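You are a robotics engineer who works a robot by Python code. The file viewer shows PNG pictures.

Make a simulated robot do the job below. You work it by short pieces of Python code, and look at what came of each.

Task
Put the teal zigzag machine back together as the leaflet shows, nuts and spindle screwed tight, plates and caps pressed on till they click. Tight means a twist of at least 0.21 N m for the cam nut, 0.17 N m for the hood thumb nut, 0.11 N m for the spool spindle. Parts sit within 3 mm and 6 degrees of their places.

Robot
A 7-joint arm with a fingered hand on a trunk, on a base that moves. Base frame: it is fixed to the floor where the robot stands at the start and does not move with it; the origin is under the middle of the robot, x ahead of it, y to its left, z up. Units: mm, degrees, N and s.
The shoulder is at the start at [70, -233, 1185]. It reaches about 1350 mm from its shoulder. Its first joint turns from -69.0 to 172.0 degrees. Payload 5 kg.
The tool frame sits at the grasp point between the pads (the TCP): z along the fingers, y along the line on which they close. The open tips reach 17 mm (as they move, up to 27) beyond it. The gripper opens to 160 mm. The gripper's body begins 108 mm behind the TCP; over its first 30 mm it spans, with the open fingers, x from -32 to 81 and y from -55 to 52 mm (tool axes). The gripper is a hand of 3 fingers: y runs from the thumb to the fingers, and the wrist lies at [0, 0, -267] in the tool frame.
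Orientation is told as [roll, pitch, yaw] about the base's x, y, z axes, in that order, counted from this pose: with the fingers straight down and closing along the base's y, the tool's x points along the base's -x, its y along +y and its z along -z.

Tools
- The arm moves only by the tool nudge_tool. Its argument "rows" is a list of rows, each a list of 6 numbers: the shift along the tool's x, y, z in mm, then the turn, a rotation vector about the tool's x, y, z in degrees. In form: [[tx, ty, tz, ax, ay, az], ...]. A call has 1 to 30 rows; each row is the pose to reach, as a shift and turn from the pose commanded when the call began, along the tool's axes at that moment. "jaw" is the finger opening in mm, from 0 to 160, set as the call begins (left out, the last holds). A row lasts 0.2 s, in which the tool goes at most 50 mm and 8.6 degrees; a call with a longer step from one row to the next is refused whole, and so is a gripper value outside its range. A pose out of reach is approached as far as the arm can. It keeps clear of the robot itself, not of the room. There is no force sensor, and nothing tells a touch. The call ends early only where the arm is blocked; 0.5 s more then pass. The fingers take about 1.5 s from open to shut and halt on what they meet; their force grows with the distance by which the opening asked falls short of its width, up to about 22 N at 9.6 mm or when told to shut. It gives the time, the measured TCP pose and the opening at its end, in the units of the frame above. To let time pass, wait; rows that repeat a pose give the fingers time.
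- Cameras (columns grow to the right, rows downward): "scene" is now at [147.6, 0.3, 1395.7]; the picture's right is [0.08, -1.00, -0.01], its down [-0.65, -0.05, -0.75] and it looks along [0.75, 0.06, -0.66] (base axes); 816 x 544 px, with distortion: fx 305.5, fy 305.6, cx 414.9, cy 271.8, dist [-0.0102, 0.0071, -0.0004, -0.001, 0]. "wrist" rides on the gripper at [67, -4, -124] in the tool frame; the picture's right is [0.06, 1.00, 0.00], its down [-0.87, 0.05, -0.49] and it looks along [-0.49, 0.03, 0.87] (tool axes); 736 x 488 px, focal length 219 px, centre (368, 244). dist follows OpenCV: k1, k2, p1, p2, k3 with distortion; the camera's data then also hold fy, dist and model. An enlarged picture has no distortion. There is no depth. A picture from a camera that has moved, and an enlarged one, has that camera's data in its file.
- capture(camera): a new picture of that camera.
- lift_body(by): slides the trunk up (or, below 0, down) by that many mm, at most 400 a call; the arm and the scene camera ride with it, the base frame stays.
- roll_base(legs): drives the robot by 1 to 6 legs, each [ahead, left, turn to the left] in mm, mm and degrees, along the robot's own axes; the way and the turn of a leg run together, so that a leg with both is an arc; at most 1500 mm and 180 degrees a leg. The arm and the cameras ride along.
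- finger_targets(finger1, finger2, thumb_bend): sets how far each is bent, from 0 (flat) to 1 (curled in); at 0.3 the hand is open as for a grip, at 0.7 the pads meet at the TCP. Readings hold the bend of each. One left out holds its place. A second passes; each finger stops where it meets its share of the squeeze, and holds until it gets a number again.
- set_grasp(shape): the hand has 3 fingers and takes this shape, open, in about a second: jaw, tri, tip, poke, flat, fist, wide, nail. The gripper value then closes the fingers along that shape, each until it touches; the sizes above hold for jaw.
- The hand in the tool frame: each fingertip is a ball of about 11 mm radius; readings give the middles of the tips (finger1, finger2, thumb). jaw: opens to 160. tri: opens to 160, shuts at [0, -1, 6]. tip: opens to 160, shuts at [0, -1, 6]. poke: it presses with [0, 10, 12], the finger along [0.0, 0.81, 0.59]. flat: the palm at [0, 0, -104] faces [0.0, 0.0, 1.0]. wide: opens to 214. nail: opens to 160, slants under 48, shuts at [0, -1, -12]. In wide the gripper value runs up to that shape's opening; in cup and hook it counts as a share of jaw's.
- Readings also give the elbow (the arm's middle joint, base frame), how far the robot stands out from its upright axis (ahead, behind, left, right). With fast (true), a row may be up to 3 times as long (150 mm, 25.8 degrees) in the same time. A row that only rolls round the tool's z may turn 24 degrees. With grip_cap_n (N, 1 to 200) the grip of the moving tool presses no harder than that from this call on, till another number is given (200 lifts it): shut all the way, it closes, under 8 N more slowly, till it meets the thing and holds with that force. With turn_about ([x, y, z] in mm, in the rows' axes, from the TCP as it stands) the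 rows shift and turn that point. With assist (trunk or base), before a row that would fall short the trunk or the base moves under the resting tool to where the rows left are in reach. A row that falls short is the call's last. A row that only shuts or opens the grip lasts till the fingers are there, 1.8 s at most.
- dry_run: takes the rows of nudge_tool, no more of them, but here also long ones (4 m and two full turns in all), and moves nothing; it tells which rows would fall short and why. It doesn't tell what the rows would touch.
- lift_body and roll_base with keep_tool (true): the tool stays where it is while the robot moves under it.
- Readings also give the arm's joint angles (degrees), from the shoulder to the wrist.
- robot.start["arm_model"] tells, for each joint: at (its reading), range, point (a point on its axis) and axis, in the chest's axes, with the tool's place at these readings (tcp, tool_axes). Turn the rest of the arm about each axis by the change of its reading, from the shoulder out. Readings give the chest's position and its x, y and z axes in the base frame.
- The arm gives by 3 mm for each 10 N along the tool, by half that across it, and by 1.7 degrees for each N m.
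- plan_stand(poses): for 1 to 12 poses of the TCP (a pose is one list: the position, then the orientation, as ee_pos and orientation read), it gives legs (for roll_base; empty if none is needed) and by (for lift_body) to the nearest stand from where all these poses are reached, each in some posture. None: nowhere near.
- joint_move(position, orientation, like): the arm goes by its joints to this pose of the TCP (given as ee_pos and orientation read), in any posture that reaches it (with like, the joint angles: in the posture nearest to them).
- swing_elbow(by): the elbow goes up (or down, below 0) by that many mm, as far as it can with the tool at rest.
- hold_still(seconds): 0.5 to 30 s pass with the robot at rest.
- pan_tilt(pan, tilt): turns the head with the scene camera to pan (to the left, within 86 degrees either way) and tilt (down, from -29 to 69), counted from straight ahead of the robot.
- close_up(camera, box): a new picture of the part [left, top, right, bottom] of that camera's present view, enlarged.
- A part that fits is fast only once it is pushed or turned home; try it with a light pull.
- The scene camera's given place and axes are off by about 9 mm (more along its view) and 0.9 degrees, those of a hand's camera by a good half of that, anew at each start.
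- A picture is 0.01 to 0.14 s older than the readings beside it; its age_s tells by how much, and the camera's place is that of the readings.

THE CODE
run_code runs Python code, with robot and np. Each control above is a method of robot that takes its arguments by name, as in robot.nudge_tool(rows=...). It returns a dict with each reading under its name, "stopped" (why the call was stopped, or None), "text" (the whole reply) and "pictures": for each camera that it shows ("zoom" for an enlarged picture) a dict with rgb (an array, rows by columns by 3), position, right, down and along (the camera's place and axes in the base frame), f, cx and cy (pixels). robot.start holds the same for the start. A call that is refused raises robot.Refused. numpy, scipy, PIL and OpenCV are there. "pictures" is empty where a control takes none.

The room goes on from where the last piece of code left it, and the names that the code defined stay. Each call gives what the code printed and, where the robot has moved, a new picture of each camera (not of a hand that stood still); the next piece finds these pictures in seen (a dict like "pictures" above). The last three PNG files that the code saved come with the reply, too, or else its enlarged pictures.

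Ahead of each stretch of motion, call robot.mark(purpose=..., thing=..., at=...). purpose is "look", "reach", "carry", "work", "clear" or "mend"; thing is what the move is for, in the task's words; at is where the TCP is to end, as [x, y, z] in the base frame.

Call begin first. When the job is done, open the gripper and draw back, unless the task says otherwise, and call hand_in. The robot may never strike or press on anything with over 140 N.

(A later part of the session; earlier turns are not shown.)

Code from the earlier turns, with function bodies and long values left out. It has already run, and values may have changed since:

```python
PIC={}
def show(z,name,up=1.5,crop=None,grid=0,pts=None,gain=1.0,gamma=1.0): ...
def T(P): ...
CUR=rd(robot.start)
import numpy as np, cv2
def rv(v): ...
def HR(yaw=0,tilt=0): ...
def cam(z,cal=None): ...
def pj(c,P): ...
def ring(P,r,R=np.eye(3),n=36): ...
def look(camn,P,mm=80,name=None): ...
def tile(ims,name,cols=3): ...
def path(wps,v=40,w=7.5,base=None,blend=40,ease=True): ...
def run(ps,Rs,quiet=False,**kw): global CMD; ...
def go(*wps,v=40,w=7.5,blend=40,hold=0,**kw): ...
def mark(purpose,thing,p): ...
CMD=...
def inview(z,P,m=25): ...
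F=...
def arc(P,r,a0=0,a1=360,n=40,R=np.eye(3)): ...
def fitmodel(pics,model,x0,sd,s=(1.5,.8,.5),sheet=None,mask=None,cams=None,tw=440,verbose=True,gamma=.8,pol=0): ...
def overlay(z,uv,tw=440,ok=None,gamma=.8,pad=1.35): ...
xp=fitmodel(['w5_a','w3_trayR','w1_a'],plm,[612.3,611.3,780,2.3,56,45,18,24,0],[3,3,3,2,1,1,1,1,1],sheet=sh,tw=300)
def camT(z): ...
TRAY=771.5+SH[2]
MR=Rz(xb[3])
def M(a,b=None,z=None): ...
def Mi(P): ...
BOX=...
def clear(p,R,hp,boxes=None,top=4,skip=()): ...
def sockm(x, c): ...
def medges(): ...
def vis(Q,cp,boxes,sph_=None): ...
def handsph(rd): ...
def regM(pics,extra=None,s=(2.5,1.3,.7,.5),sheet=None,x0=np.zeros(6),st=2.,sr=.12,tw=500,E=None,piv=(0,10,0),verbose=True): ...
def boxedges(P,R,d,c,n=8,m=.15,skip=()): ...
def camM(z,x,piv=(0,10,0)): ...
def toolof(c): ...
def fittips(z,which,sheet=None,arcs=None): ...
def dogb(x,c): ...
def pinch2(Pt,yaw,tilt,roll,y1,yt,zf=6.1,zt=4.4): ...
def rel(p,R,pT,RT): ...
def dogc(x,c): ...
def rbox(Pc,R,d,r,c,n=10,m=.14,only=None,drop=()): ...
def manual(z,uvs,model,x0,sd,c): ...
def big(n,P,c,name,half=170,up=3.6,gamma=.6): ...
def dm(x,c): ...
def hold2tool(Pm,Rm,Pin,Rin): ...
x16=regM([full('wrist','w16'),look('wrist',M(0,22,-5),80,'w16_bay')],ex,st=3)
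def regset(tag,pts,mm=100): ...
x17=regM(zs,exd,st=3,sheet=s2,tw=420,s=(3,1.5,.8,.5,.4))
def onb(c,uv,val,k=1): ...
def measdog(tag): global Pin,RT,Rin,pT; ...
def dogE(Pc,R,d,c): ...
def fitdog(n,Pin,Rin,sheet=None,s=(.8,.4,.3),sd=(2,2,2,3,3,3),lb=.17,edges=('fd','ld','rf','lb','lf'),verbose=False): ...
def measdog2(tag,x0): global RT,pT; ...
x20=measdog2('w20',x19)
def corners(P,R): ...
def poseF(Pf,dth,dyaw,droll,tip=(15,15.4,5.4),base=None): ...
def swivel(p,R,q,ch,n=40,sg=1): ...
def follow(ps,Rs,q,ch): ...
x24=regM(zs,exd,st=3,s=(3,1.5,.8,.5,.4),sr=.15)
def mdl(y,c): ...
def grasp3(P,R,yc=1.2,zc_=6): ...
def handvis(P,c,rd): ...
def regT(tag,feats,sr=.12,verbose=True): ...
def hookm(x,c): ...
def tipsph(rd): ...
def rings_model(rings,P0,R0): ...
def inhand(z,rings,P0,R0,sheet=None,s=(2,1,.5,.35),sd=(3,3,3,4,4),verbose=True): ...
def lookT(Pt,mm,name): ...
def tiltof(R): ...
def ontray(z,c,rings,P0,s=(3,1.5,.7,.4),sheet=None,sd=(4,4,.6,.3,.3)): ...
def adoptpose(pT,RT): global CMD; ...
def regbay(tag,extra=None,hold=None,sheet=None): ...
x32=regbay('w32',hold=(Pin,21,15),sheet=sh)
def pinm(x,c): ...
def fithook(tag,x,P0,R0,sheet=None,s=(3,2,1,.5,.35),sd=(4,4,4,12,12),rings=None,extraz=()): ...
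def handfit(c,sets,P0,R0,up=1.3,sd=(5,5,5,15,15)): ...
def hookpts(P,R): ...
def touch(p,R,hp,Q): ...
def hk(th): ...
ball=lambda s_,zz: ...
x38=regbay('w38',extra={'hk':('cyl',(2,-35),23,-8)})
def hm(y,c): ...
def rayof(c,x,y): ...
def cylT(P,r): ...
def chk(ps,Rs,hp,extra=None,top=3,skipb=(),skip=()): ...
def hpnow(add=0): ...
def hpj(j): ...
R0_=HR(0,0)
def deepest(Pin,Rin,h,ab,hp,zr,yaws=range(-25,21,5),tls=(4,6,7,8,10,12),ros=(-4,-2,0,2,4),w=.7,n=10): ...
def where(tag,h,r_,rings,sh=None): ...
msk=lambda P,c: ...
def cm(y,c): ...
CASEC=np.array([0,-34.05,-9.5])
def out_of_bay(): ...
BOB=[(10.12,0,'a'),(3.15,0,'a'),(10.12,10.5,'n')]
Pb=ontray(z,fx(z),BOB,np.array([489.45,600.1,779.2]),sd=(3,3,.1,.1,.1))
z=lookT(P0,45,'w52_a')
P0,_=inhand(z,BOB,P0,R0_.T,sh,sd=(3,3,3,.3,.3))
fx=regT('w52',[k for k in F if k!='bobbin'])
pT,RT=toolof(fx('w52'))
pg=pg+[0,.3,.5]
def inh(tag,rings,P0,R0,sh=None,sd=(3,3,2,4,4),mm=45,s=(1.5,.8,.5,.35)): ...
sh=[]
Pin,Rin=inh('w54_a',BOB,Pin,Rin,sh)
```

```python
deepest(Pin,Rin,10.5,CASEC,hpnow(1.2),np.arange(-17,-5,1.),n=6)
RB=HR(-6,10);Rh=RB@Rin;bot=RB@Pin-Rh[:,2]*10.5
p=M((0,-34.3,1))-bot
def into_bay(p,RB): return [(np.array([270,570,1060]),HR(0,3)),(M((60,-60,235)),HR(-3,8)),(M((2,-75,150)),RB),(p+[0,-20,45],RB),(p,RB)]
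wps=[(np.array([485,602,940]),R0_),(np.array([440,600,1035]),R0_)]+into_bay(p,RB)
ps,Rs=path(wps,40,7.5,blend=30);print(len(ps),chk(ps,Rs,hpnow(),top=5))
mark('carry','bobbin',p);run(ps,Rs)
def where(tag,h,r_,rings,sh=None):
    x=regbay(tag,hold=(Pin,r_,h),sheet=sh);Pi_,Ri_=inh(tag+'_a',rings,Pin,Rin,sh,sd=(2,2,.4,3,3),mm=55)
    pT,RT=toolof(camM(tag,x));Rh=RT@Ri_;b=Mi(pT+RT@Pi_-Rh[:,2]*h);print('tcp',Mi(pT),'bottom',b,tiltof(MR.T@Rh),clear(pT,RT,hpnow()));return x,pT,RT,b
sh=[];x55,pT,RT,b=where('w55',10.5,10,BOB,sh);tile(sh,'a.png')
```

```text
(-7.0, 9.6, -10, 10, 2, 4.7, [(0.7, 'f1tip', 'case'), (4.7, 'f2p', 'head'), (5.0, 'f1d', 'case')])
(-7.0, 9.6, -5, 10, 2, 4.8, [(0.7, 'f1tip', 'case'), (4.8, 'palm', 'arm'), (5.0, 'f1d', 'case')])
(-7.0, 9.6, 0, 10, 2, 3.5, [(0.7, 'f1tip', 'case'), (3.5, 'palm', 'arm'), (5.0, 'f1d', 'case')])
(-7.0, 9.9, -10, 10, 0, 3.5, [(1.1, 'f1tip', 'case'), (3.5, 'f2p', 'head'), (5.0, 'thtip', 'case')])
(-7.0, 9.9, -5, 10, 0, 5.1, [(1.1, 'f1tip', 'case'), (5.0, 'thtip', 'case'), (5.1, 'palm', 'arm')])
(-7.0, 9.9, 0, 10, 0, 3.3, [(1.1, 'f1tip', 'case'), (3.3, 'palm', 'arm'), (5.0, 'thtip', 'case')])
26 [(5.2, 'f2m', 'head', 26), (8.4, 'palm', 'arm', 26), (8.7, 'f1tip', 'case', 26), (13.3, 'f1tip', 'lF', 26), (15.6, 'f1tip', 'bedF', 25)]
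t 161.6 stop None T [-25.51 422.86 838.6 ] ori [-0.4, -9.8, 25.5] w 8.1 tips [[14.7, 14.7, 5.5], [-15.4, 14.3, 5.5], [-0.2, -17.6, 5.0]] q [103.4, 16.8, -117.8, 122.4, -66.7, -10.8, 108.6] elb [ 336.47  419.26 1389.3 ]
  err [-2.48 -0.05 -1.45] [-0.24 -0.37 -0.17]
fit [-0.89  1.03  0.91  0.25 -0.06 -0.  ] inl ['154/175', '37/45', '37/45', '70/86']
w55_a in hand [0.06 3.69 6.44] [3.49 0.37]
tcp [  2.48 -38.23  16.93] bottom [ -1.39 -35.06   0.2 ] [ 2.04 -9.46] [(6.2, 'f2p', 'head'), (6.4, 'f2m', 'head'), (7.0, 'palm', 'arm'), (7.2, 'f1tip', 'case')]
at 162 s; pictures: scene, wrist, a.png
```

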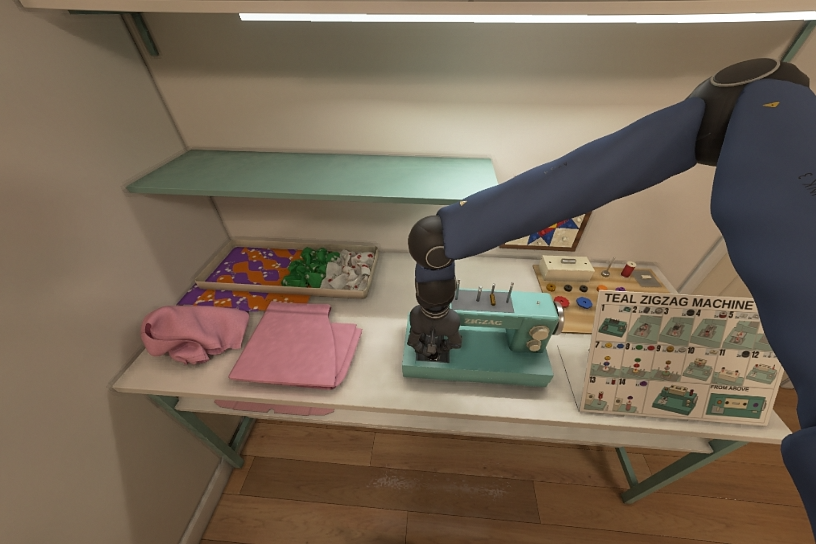

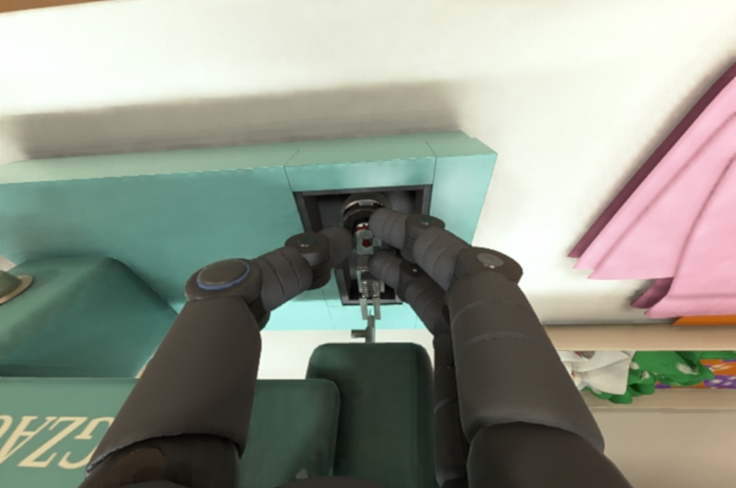

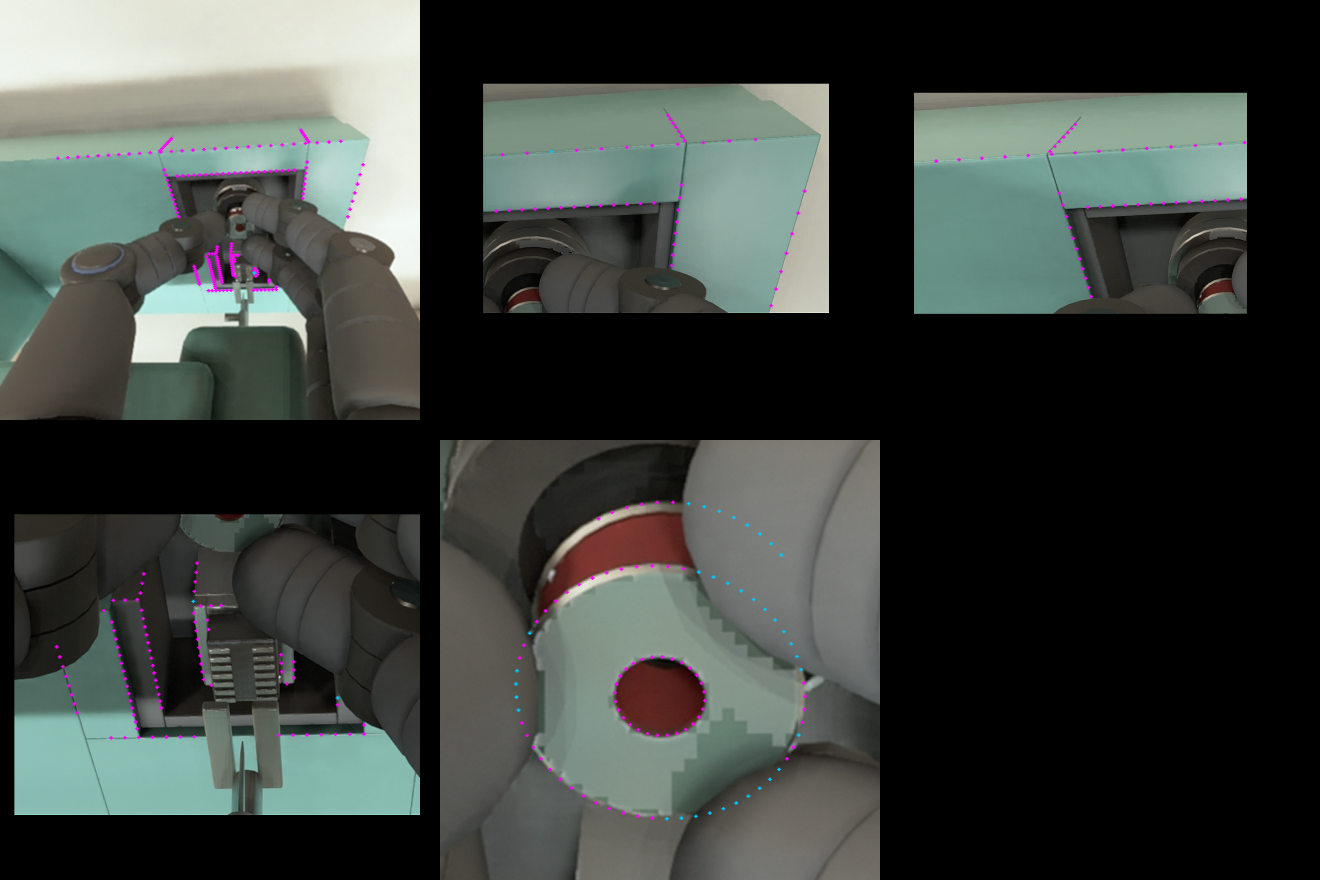

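```python
Pin=np.array([-.15,3.65,7.0]);Rin=HR(0,0).T@rv([-.4,3,0]);print(tiltof(HR(0,0)@Rin));adoptpose(pT,RT)
RB=HR(-6,9.3)@rv([1,0,0]);Rh=RB@Rin;bot=RB@Pin-Rh[:,2]*10.5;p=M((0,-34.3,-7.3))-bot;print(clear(p,RB,hpnow()),tiltof(MR.T@Rh))
mark('carry','bobbin',p);go((p+[0,0,4],RB),(p,RB),v=4,blend=2)
sh=[];x56,pT,RT,b=where('w56',10.5,10,BOB,sh);c=camM('w56_a',x56)
show(PIC['w56_a'],'b.png',1.3,gamma=.6,pts=[pj(c,ring(M(CASEC),11,n=40)),pj(c,ring(M(CASEC),16.7,n=60)),pj(c,ring(M(b),10.12,RT@Rin,n=40))])
```

```text
[3.  0.4]
[(0.1, 'f1tip', 'case'), (3.6, 'palm', 'arm'), (4.2, 'f1d', 'case'), (4.2, 'thtip', 'case')] [ 0.92 -9.08]
t 162.2 stop None T [-23.79 424.51 834.2 ] ori [-0.6, -10.0, 25.6] w 8.5 tips [[14.8, 13.7, 6.4], [-15.4, 14.3, 5.5], [-0.2, -17.6, 5.0]] q [103.0, 16.6, -118.1, 121.9, -66.8, -11.1, 108.3] elb [ 336.43  424.92 1390.1 ]
  err [-0.78  1.33  2.83] [0.74 0.32 0.07]
fit [-0.77  0.31  0.94  0.22  0.08 -0.21] inl ['163/176', '37/46', '33/43', '73/90']
w56_a in hand [0.15 3.52 6.04] [4.65 1.98]
tcp [  3.66 -36.66  11.86] bottom [ -0.21 -33.9   -4.54] [ 3.01 -8.08] [(1.6, 'f1tip', 'case'), (3.9, 'palm', 'arm'), (4.6, 'f2p', 'head'), (5.4, 'f1d', 'case')]
at 162 s; pictures: scene, wrist, b.png
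```

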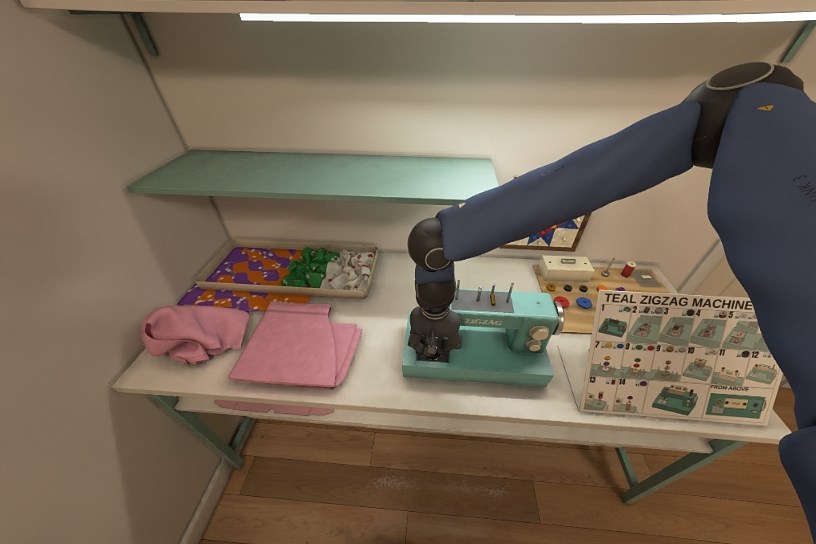

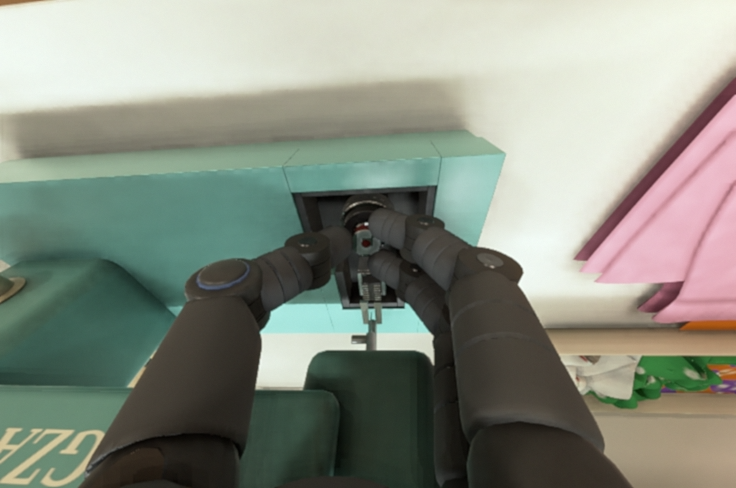

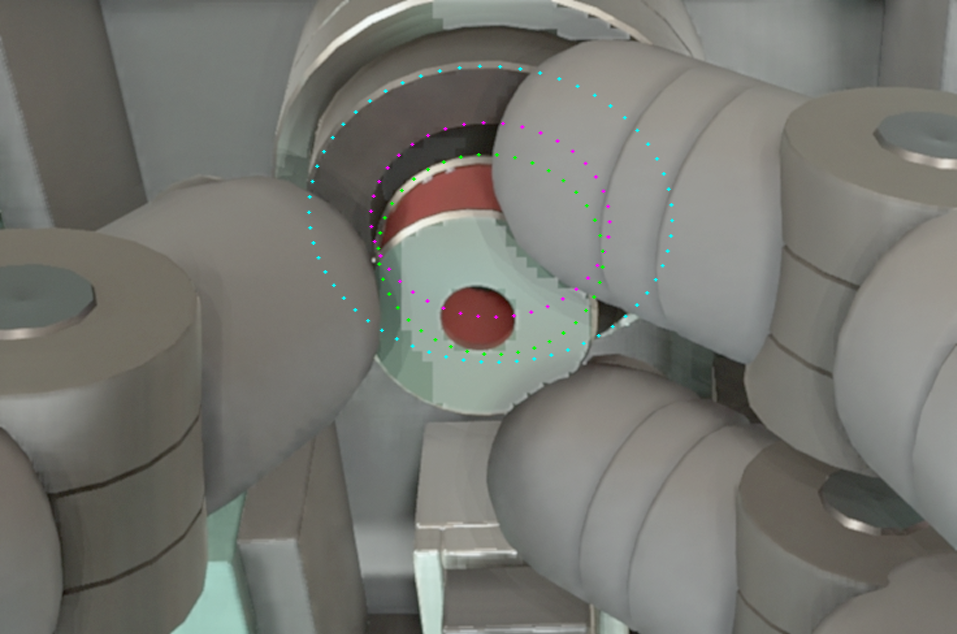

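```python
Pin=np.array([0,3.55,6.3]);Rin=HR(0,0).T@rv([-1.2,3.8,0])
p=CMD[0]+MR@np.array([.2,-.6,-1.5]);mark('carry','bobbin',p);go((p,CMD[1]),hold=1)
sh=[];x57,pT,RT,b=where('w57',10.5,10,BOB,sh);c=camM('w57_a',x57)
show(PIC['w57_a'],'b.png',1.3,gamma=.6,pts=[pj(c,ring(M(CASEC),11,n=40)),pj(c,ring(M(CASEC),16.7,n=60)),pj(c,ring(M(b),10.12,RT@Rin,n=40))])
```

```text
t 162.6 stop None T [-23.98 422.86 833.5 ] ori [-0.4, -10.0, 25.6] w 9.0 tips [[14.7, 13.5, 4.8], [-15.4, 14.3, 5.5], [-0.2, -17.6, 5.0]] q [102.9, 16.7, -118.1, 122.0, -66.7, -11.3, 108.3] elb [ 340.08  420.91 1385.9 ]
  err [-1.18  0.28  3.63] [0.76 0.52 0.1 ]
fit [ 0.92  1.04  0.48  0.17 -0.06 -0.13] inl ['168/187', '34/45', '36/43', '88/100']
w57_a in hand [0.14 3.43 5.96] [6.43 3.67]
tcp [  3.16 -37.77  11.2 ] bottom [ -1.01 -35.3   -5.12] [ 5.12 -6.61] [(1.1, 'f1tip', 'case'), (4.7, 'palm', 'arm'), (5.1, 'f1d', 'case'), (5.2, 'thtip', 'case')]
at 163 s; pictures: scene, wrist, b.png
```

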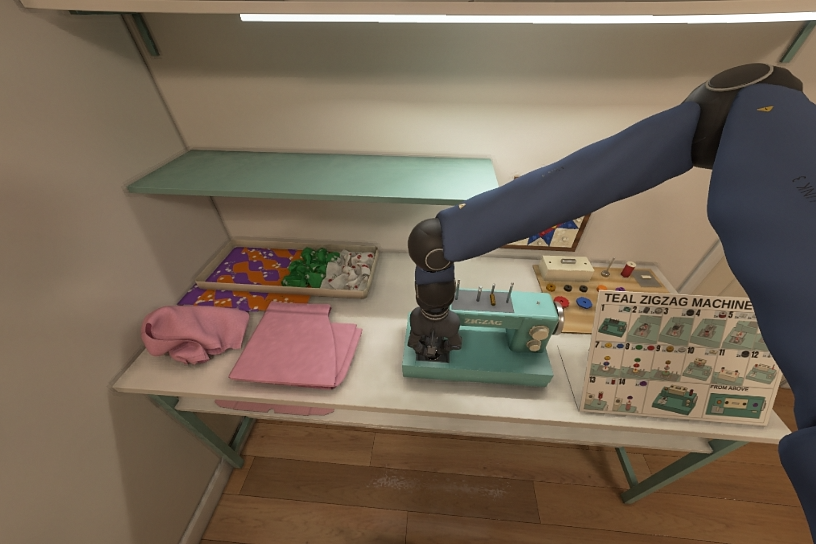

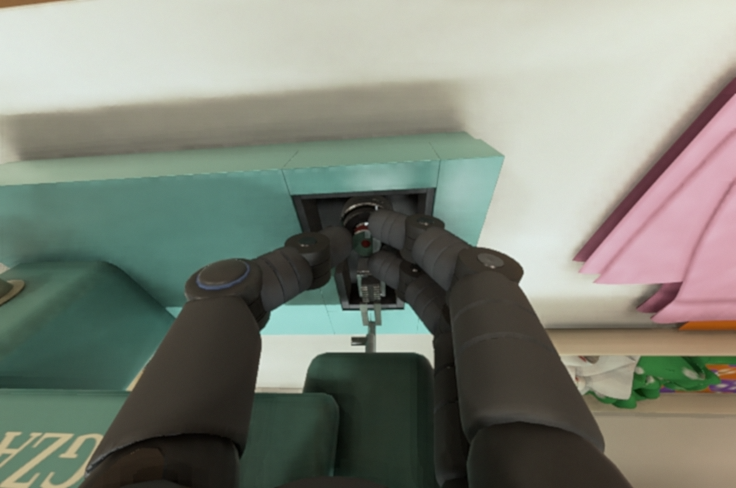

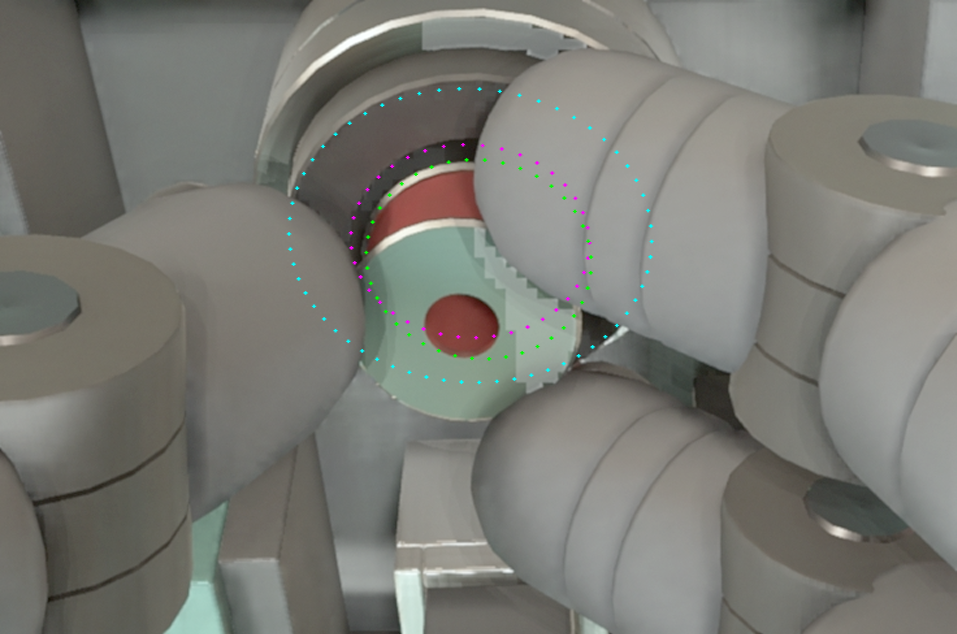

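```python
p=CMD[0]+MR@np.array([.6,.2,3.4]);mark('carry','bobbin',p);go((p,CMD[1]),hold=1)
sh=[];x58,pT,RT,b=where('w58',10.5,10,BOB,sh);z=PIC['w58_a'];c=camM(z,x58)
def fitcase(z,c,b,sh=None):
    S_=handsph(CUR);hb={'h':('cyl',tuple(b[:2]),10.3,b[2]+10.5)}
    def msk(P,c):
        ok=vis(Mi(P),Mi(c['position']),{},S_);uv=pj(c,P);hull=cv2.convexHull(np.vstack([pj(c,ring(M(b+[0,0,k]),10.6,RT@Rin)) for k in(0,10.5)]).astype(np.float32))
        return ok&np.array([cv2.pointPolygonTest(hull,(float(u),float(v)),True)<-5 for u,v in uv])
    return fitmodel([z],lambda y,c:[arc(M(np.r_[y,-9.5]),16.7,n=80),arc(M(np.r_[y,-9.5]),11,n=80)],[0,-34.7],[1,1],s=(.8,.5,.3),cams=[c],sheet=sh,mask=msk)
yc=fitcase(z,c,b,sh);tile(sh[-2:],'a.png')
show(z,'b.png',1.3,gamma=.6,pts=[pj(c,ring(M(np.r_[yc,-9.5]),11,n=40)),pj(c,ring(M(np.r_[yc,-9.5]),16.7,n=60)),pj(c,ring(M(b),10.12,RT@Rin,n=40))])
```

```text
t 163.5 stop None T [-21.56 422.79 833.3 ] ori [-0.8, -9.9, 25.6] w 8.7 tips [[14.8, 14.3, 5.3], [-15.4, 14.3, 5.5], [-0.2, -17.6, 5.0]] q [103.0, 16.8, -118.1, 122.1, -66.9, -11.2, 108.4] elb [ 335.82  418.96 1391.2 ]
  err [ 0.64 -0.01  0.03] [0.62 0.13 0.03]
fit [-2.07  1.65  0.93  0.25 -0.06 -0.07] inl ['159/180', '38/46', '36/43', '75/95']
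w58_a in hand [0.17 3.65 6.13] [4.89 1.31]
tcp [  5.31 -37.74  12.18] bottom [  1.28 -34.85  -4.3 ] [ 3.24 -8.8 ] [(1.9, 'f1tip', 'case'), (4.4, 'f2p', 'head'), (5.0, 'palm', 'arm'), (5.8, 'f1d', 'case')]
fit [  0.35 -34.01] inl ['23/24']
at 164 s; pictures: scene, wrist, a.png, b.png
```

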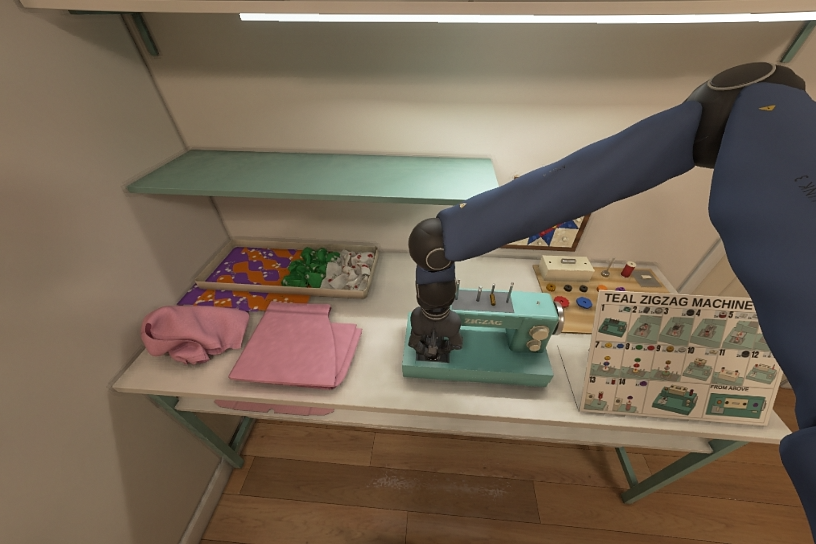

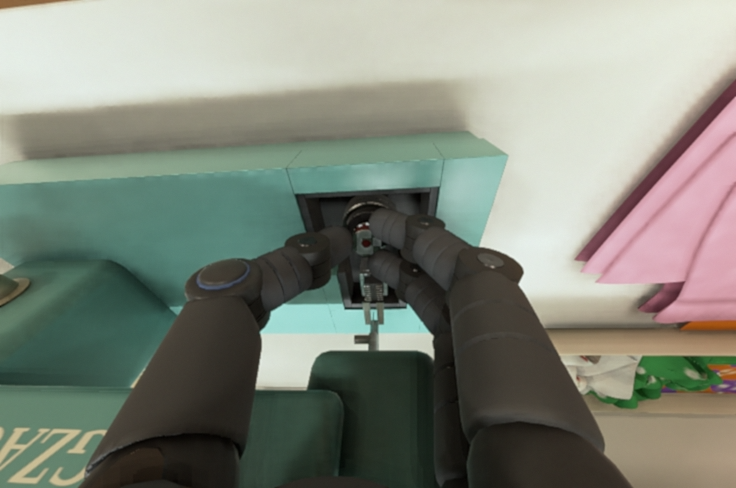

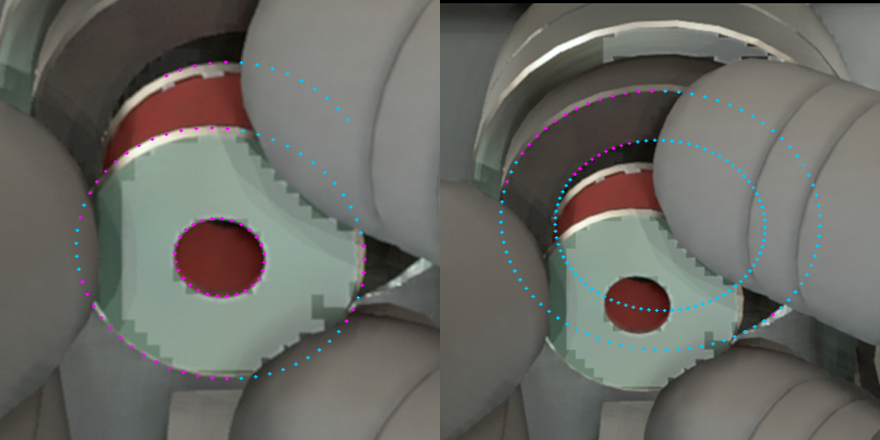

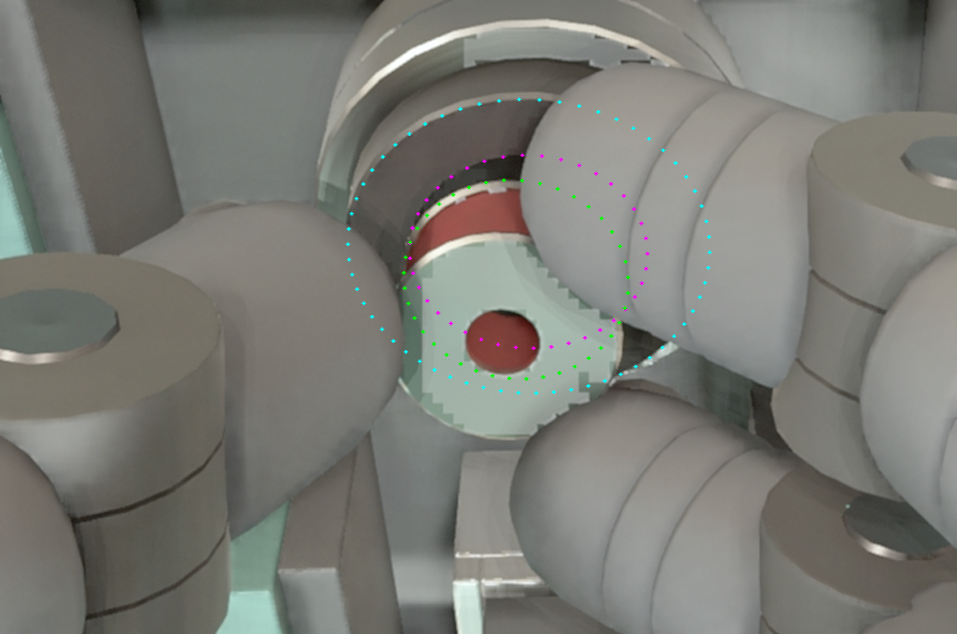

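```python
p=CMD[0]+MR@np.array([-1.1,.5,.6]);mark('carry','bobbin',p);go((p,CMD[1]),hold=1)
sh=[];x59,pT,RT,b=where('w59',10.5,10,BOB,sh);z=PIC['w59_a'];c=camM(z,x59);yc=fitcase(z,c,b,sh)
d=b[:2]-yc;print(d)
if -.6<d[0]<.4 and -.75<d[1]<.3:
    mark('clear','bobbin',p);go((CMD[0],CMD[1]),jaw=18,hold=2)
x60=regbay('w60',extra={'hk':('cyl',(0,-35),12,0)});z=look('wrist',M((0,-34.7,-9)),60,'w60_a');c=camM(z,x60)
show(z,'b.png',1.3,gamma=.6,pts=[pj(c,ring(M(np.r_[yc,-8]),10.1,n=40)),pj(c,ring(M(np.r_[yc,-9.5]),16.7,n=60))])
```

```text
t 164.1 stop None T [-21.92 423.36 834.1 ] ori [-0.8, -9.9, 25.6] w 8.7 tips [[14.8, 14.3, 5.3], [-15.4, 14.3, 5.5], [-0.2, -17.6, 5.0]] q [103.0, 16.6, -118.0, 122.0, -66.9, -11.1, 108.4] elb [ 332.53  422.39 1387.1 ]
  err [1.4  0.08 0.23] [0.62 0.13 0.03]
fit [-0.43  1.55 -0.14  0.32  0.04 -0.09] inl ['158/180', '38/45', '36/44', '74/89']
w59_a in hand [0.2  3.63 6.1 ] [5.09 1.27]
tcp [  3.73 -37.43  12.18] bottom [ -0.29 -34.57  -4.28] [ 3.33 -8.83] [(2.0, 'f1tip', 'case'), (4.7, 'palm', 'arm'), (5.2, 'f2p', 'head'), (6.0, 'f1d', 'case')]
fit [ -0.03 -34.5 ] inl ['16/28']
[-0.26 -0.07]
t 165.5 stop None T [-21.92 423.36 834.  ] ori [-0.8, -9.9, 25.6] w 17.0 tips [[14.8, 19.3, 6.0], [-15.4, 20.9, 7.5], [0.1, -20.5, 5.1]] q [103.0, 16.6, -118.0, 122.0, -66.9, -11.2, 108.5] elb [ 332.53  422.39 1387.1 ]
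  err [1.4  0.08 0.13] [0.62 0.13 0.03]
fit [-0.45  1.62 -0.11  0.32 -0.02 -0.08] inl ['175/198', '36/45', '35/44', '87/113']
at 166 s; pictures: scene, wrist, b.png
```

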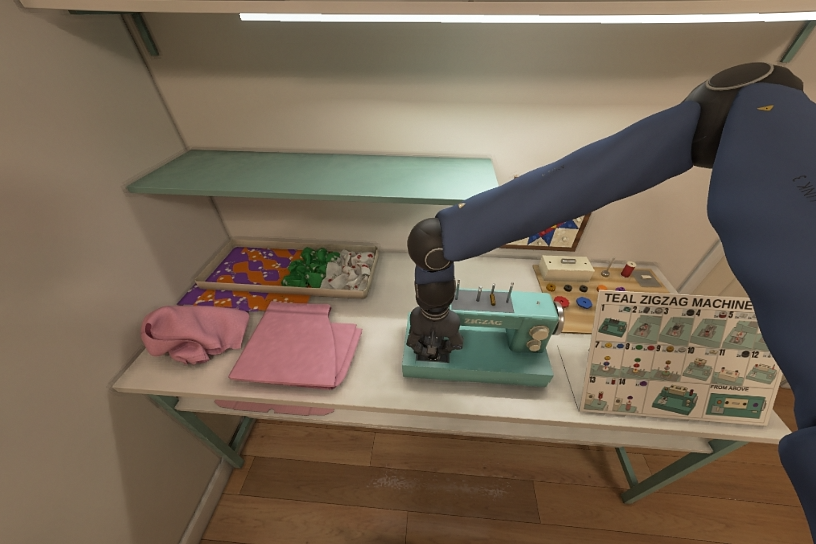

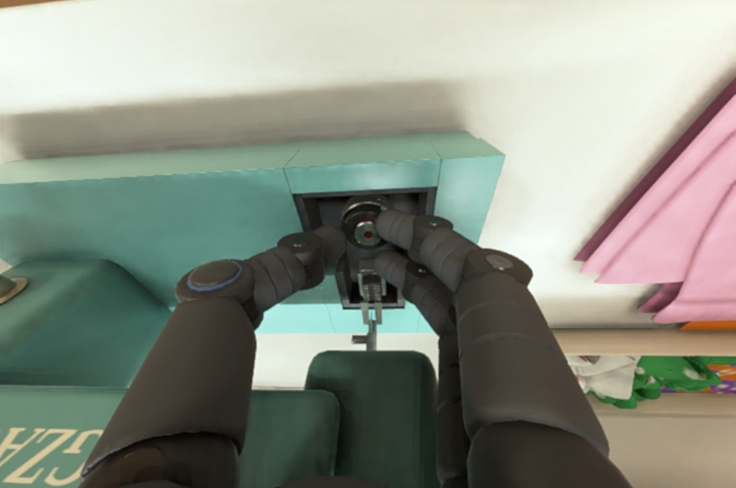

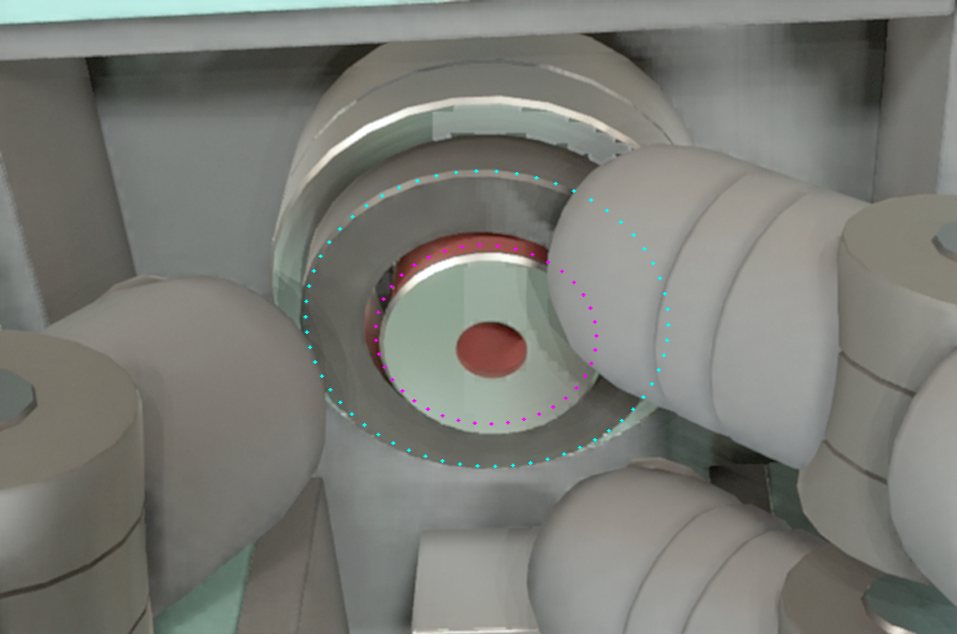

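```python
S_=handsph(CUR);sh=[]
y=fitmodel([z],lambda y,c:[arc(M(y[:3]),10.0,n=50,R=MR@rv([y[3],y[4],0])),arc(M(y[:3]),3.15,n=24,R=MR@rv([y[3],y[4],0]))],[-.3,-33.7,-7.9,0,0],[1,1,1,3,3],s=(.8,.5,.3),cams=[c],sheet=sh,mask=lambda P,c:vis(Mi(P),Mi(c['position']),{},S_))
BOX['bob']=('cyl',(-.2,-33.8),10.1,-7.8)
print(xp,[k for k in PIC if k.startswith(('w0','w1_','w3_','w4','w5_','w6','w7','w8','w9'))])
Pp=np.array([607.6,608.9,776.2])
for k in ('w47','w52','w39','w1_tray','w1_a','w1_b','w1_c','w1_d','w1_e','w3_trayR','w3_trayL'):
    zz=PIC[k];cc=cam(zz)
    if inview(zz,Pp,5): im=overlay(zz,pj(cc,Pp+np.array([[-28,-23,0],[28,23,0],[28,-23,0],[-28,23,0]])),440,pad=1.6);cv2.putText(im,k+str(np.round(cc['position'])),(2,12),0,.45,(255,255,0),1);sh.append(im)
tile(sh,'a.png',4)
z=look('scene',np.array([640,420,930.]),200,'leaf_a');show(z,'b.png',1.6)
```

```text
fit [ -0.52 -34.8   -6.14   0.86   0.88] inl ['41/60']
[607.58 608.89 776.16   2.52  56.42  45.48  18.05  24.07   0.16] ['w1_tray', 'w1_a', 'w1_b', 'w1_c', 'w1_d', 'w1_e', 'w3_trayL', 'w3_trayR', 'w3_top', 'w3_bay', 'w4', 'w4_trayL', 'w4_trayR', 'w4_top', 'w4_bay', 'w5_hand', 'w5_a', 'w5_b', 'w5_c', 'w5_d', 'w5_e', 'w5_f', 'w5_g', 'w5_h', 'w5_handw', 'w6_a', 'w6_xa', 'w6_xb', 'w6_xc', 'w6_xd', 'w6_xe', 'w6_xf', 'w7_a', 'w8_a', 'w9', 'w9_bay', 'w9_pin', 'w9_top', 'w9_pl', 'w9_pr', 'w40_a', 'w41_a', 'w42', 'w42_r0', 'w42_r1', 'w42_r2', 'w42_a', 'w43', 'w43_r0', 'w43_r1', 'w43_r2', 'w43_a', 'w44', 'w44_r0', 'w44_r1', 'w44_r2', 'w44_a', 'w45', 'w45_r0', 'w45_r1', 'w45_r2', 'w45_a', 'w46', 'w46_r0', 'w46_r1', 'w46_r2', 'w46_a', 'w47', 'w47_blue', 'w47_green', 'w47_washer', 'w47_nut1', 'w47_nut2', 'w47_bobbin', 'w47_hoodR', 'w47_a', 'w48_a', 'w49_a', 'w60', 'w60_r0', 'w60_r1', 'w60_r2', 'w60_a']
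at 166 s; pictures: a.png, b.png
```

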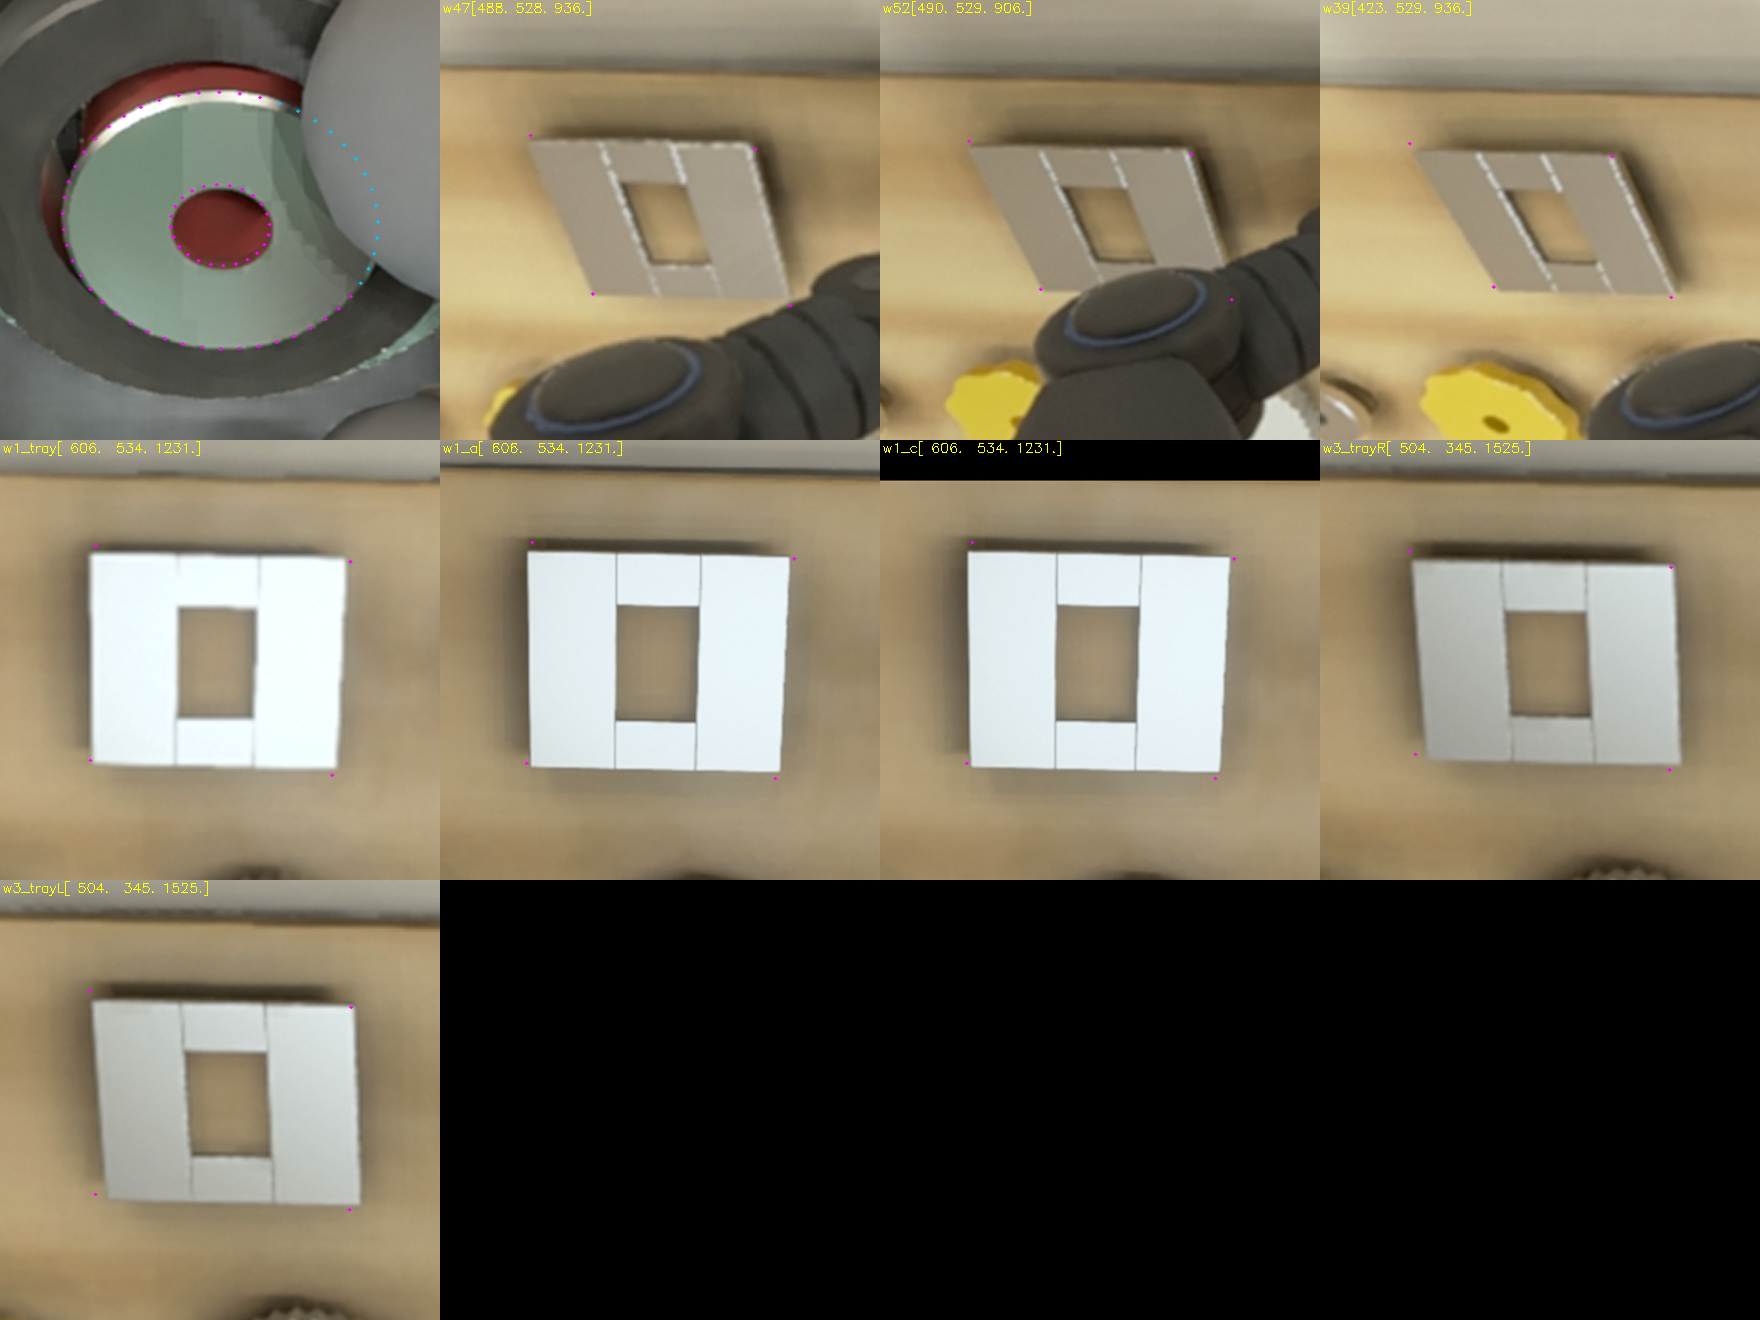

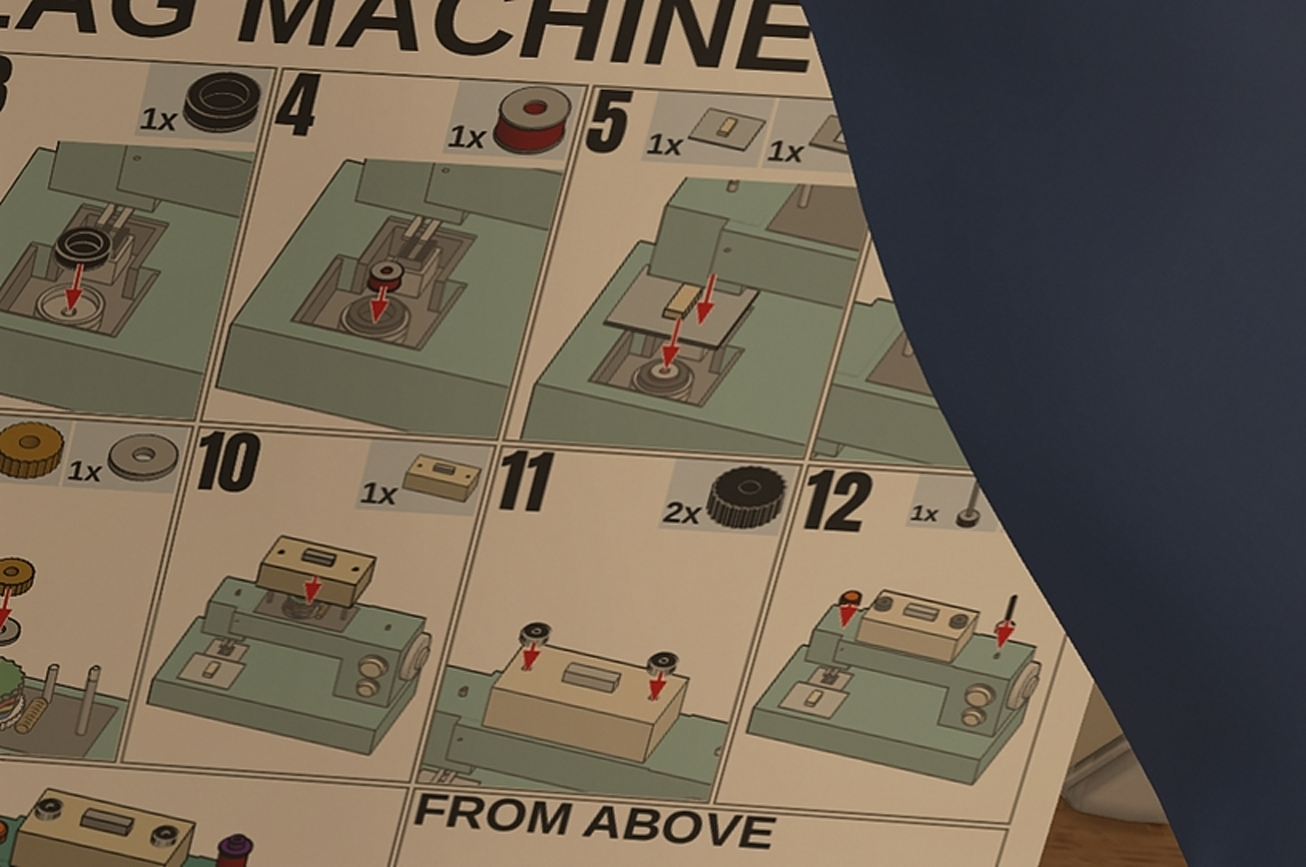

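```python
def boxpts(lo,hi,n=10):
    P=[]
    for k in range(3):
        i,j=[a for a in range(3) if a!=k]
        for si in(lo,hi):
            for sj in(lo,hi):
                q=np.zeros((n,3));q[:,i]=si[i];q[:,j]=sj[j];q[:,k]=np.linspace(lo[k],hi[k],n);P.append(q)
    return np.vstack(P)
ims=[]
for k,x_ in(('w24',x24),('w17',x17),('w20',x20),('w38',x38),('w32',x32),('w16',x16),('s0_mach',None),('s0_bay',None)):
    zz=PIC[k];cc=camM(zz,x_) if x_ is not None else cam(zz)
    im=overlay(zz,pj(cc,M(boxpts([-8.1,11.3,16.8],[8.1,46,65]))),460,pad=1.7,gamma=.7);cv2.putText(im,k+str(np.round(Mi(cc['position']))),(2,12),0,.45,(255,255,0),1);ims.append(im)
tile(ims,'a.png',4)
```

```text
at 166 s; pictures: a.png
```

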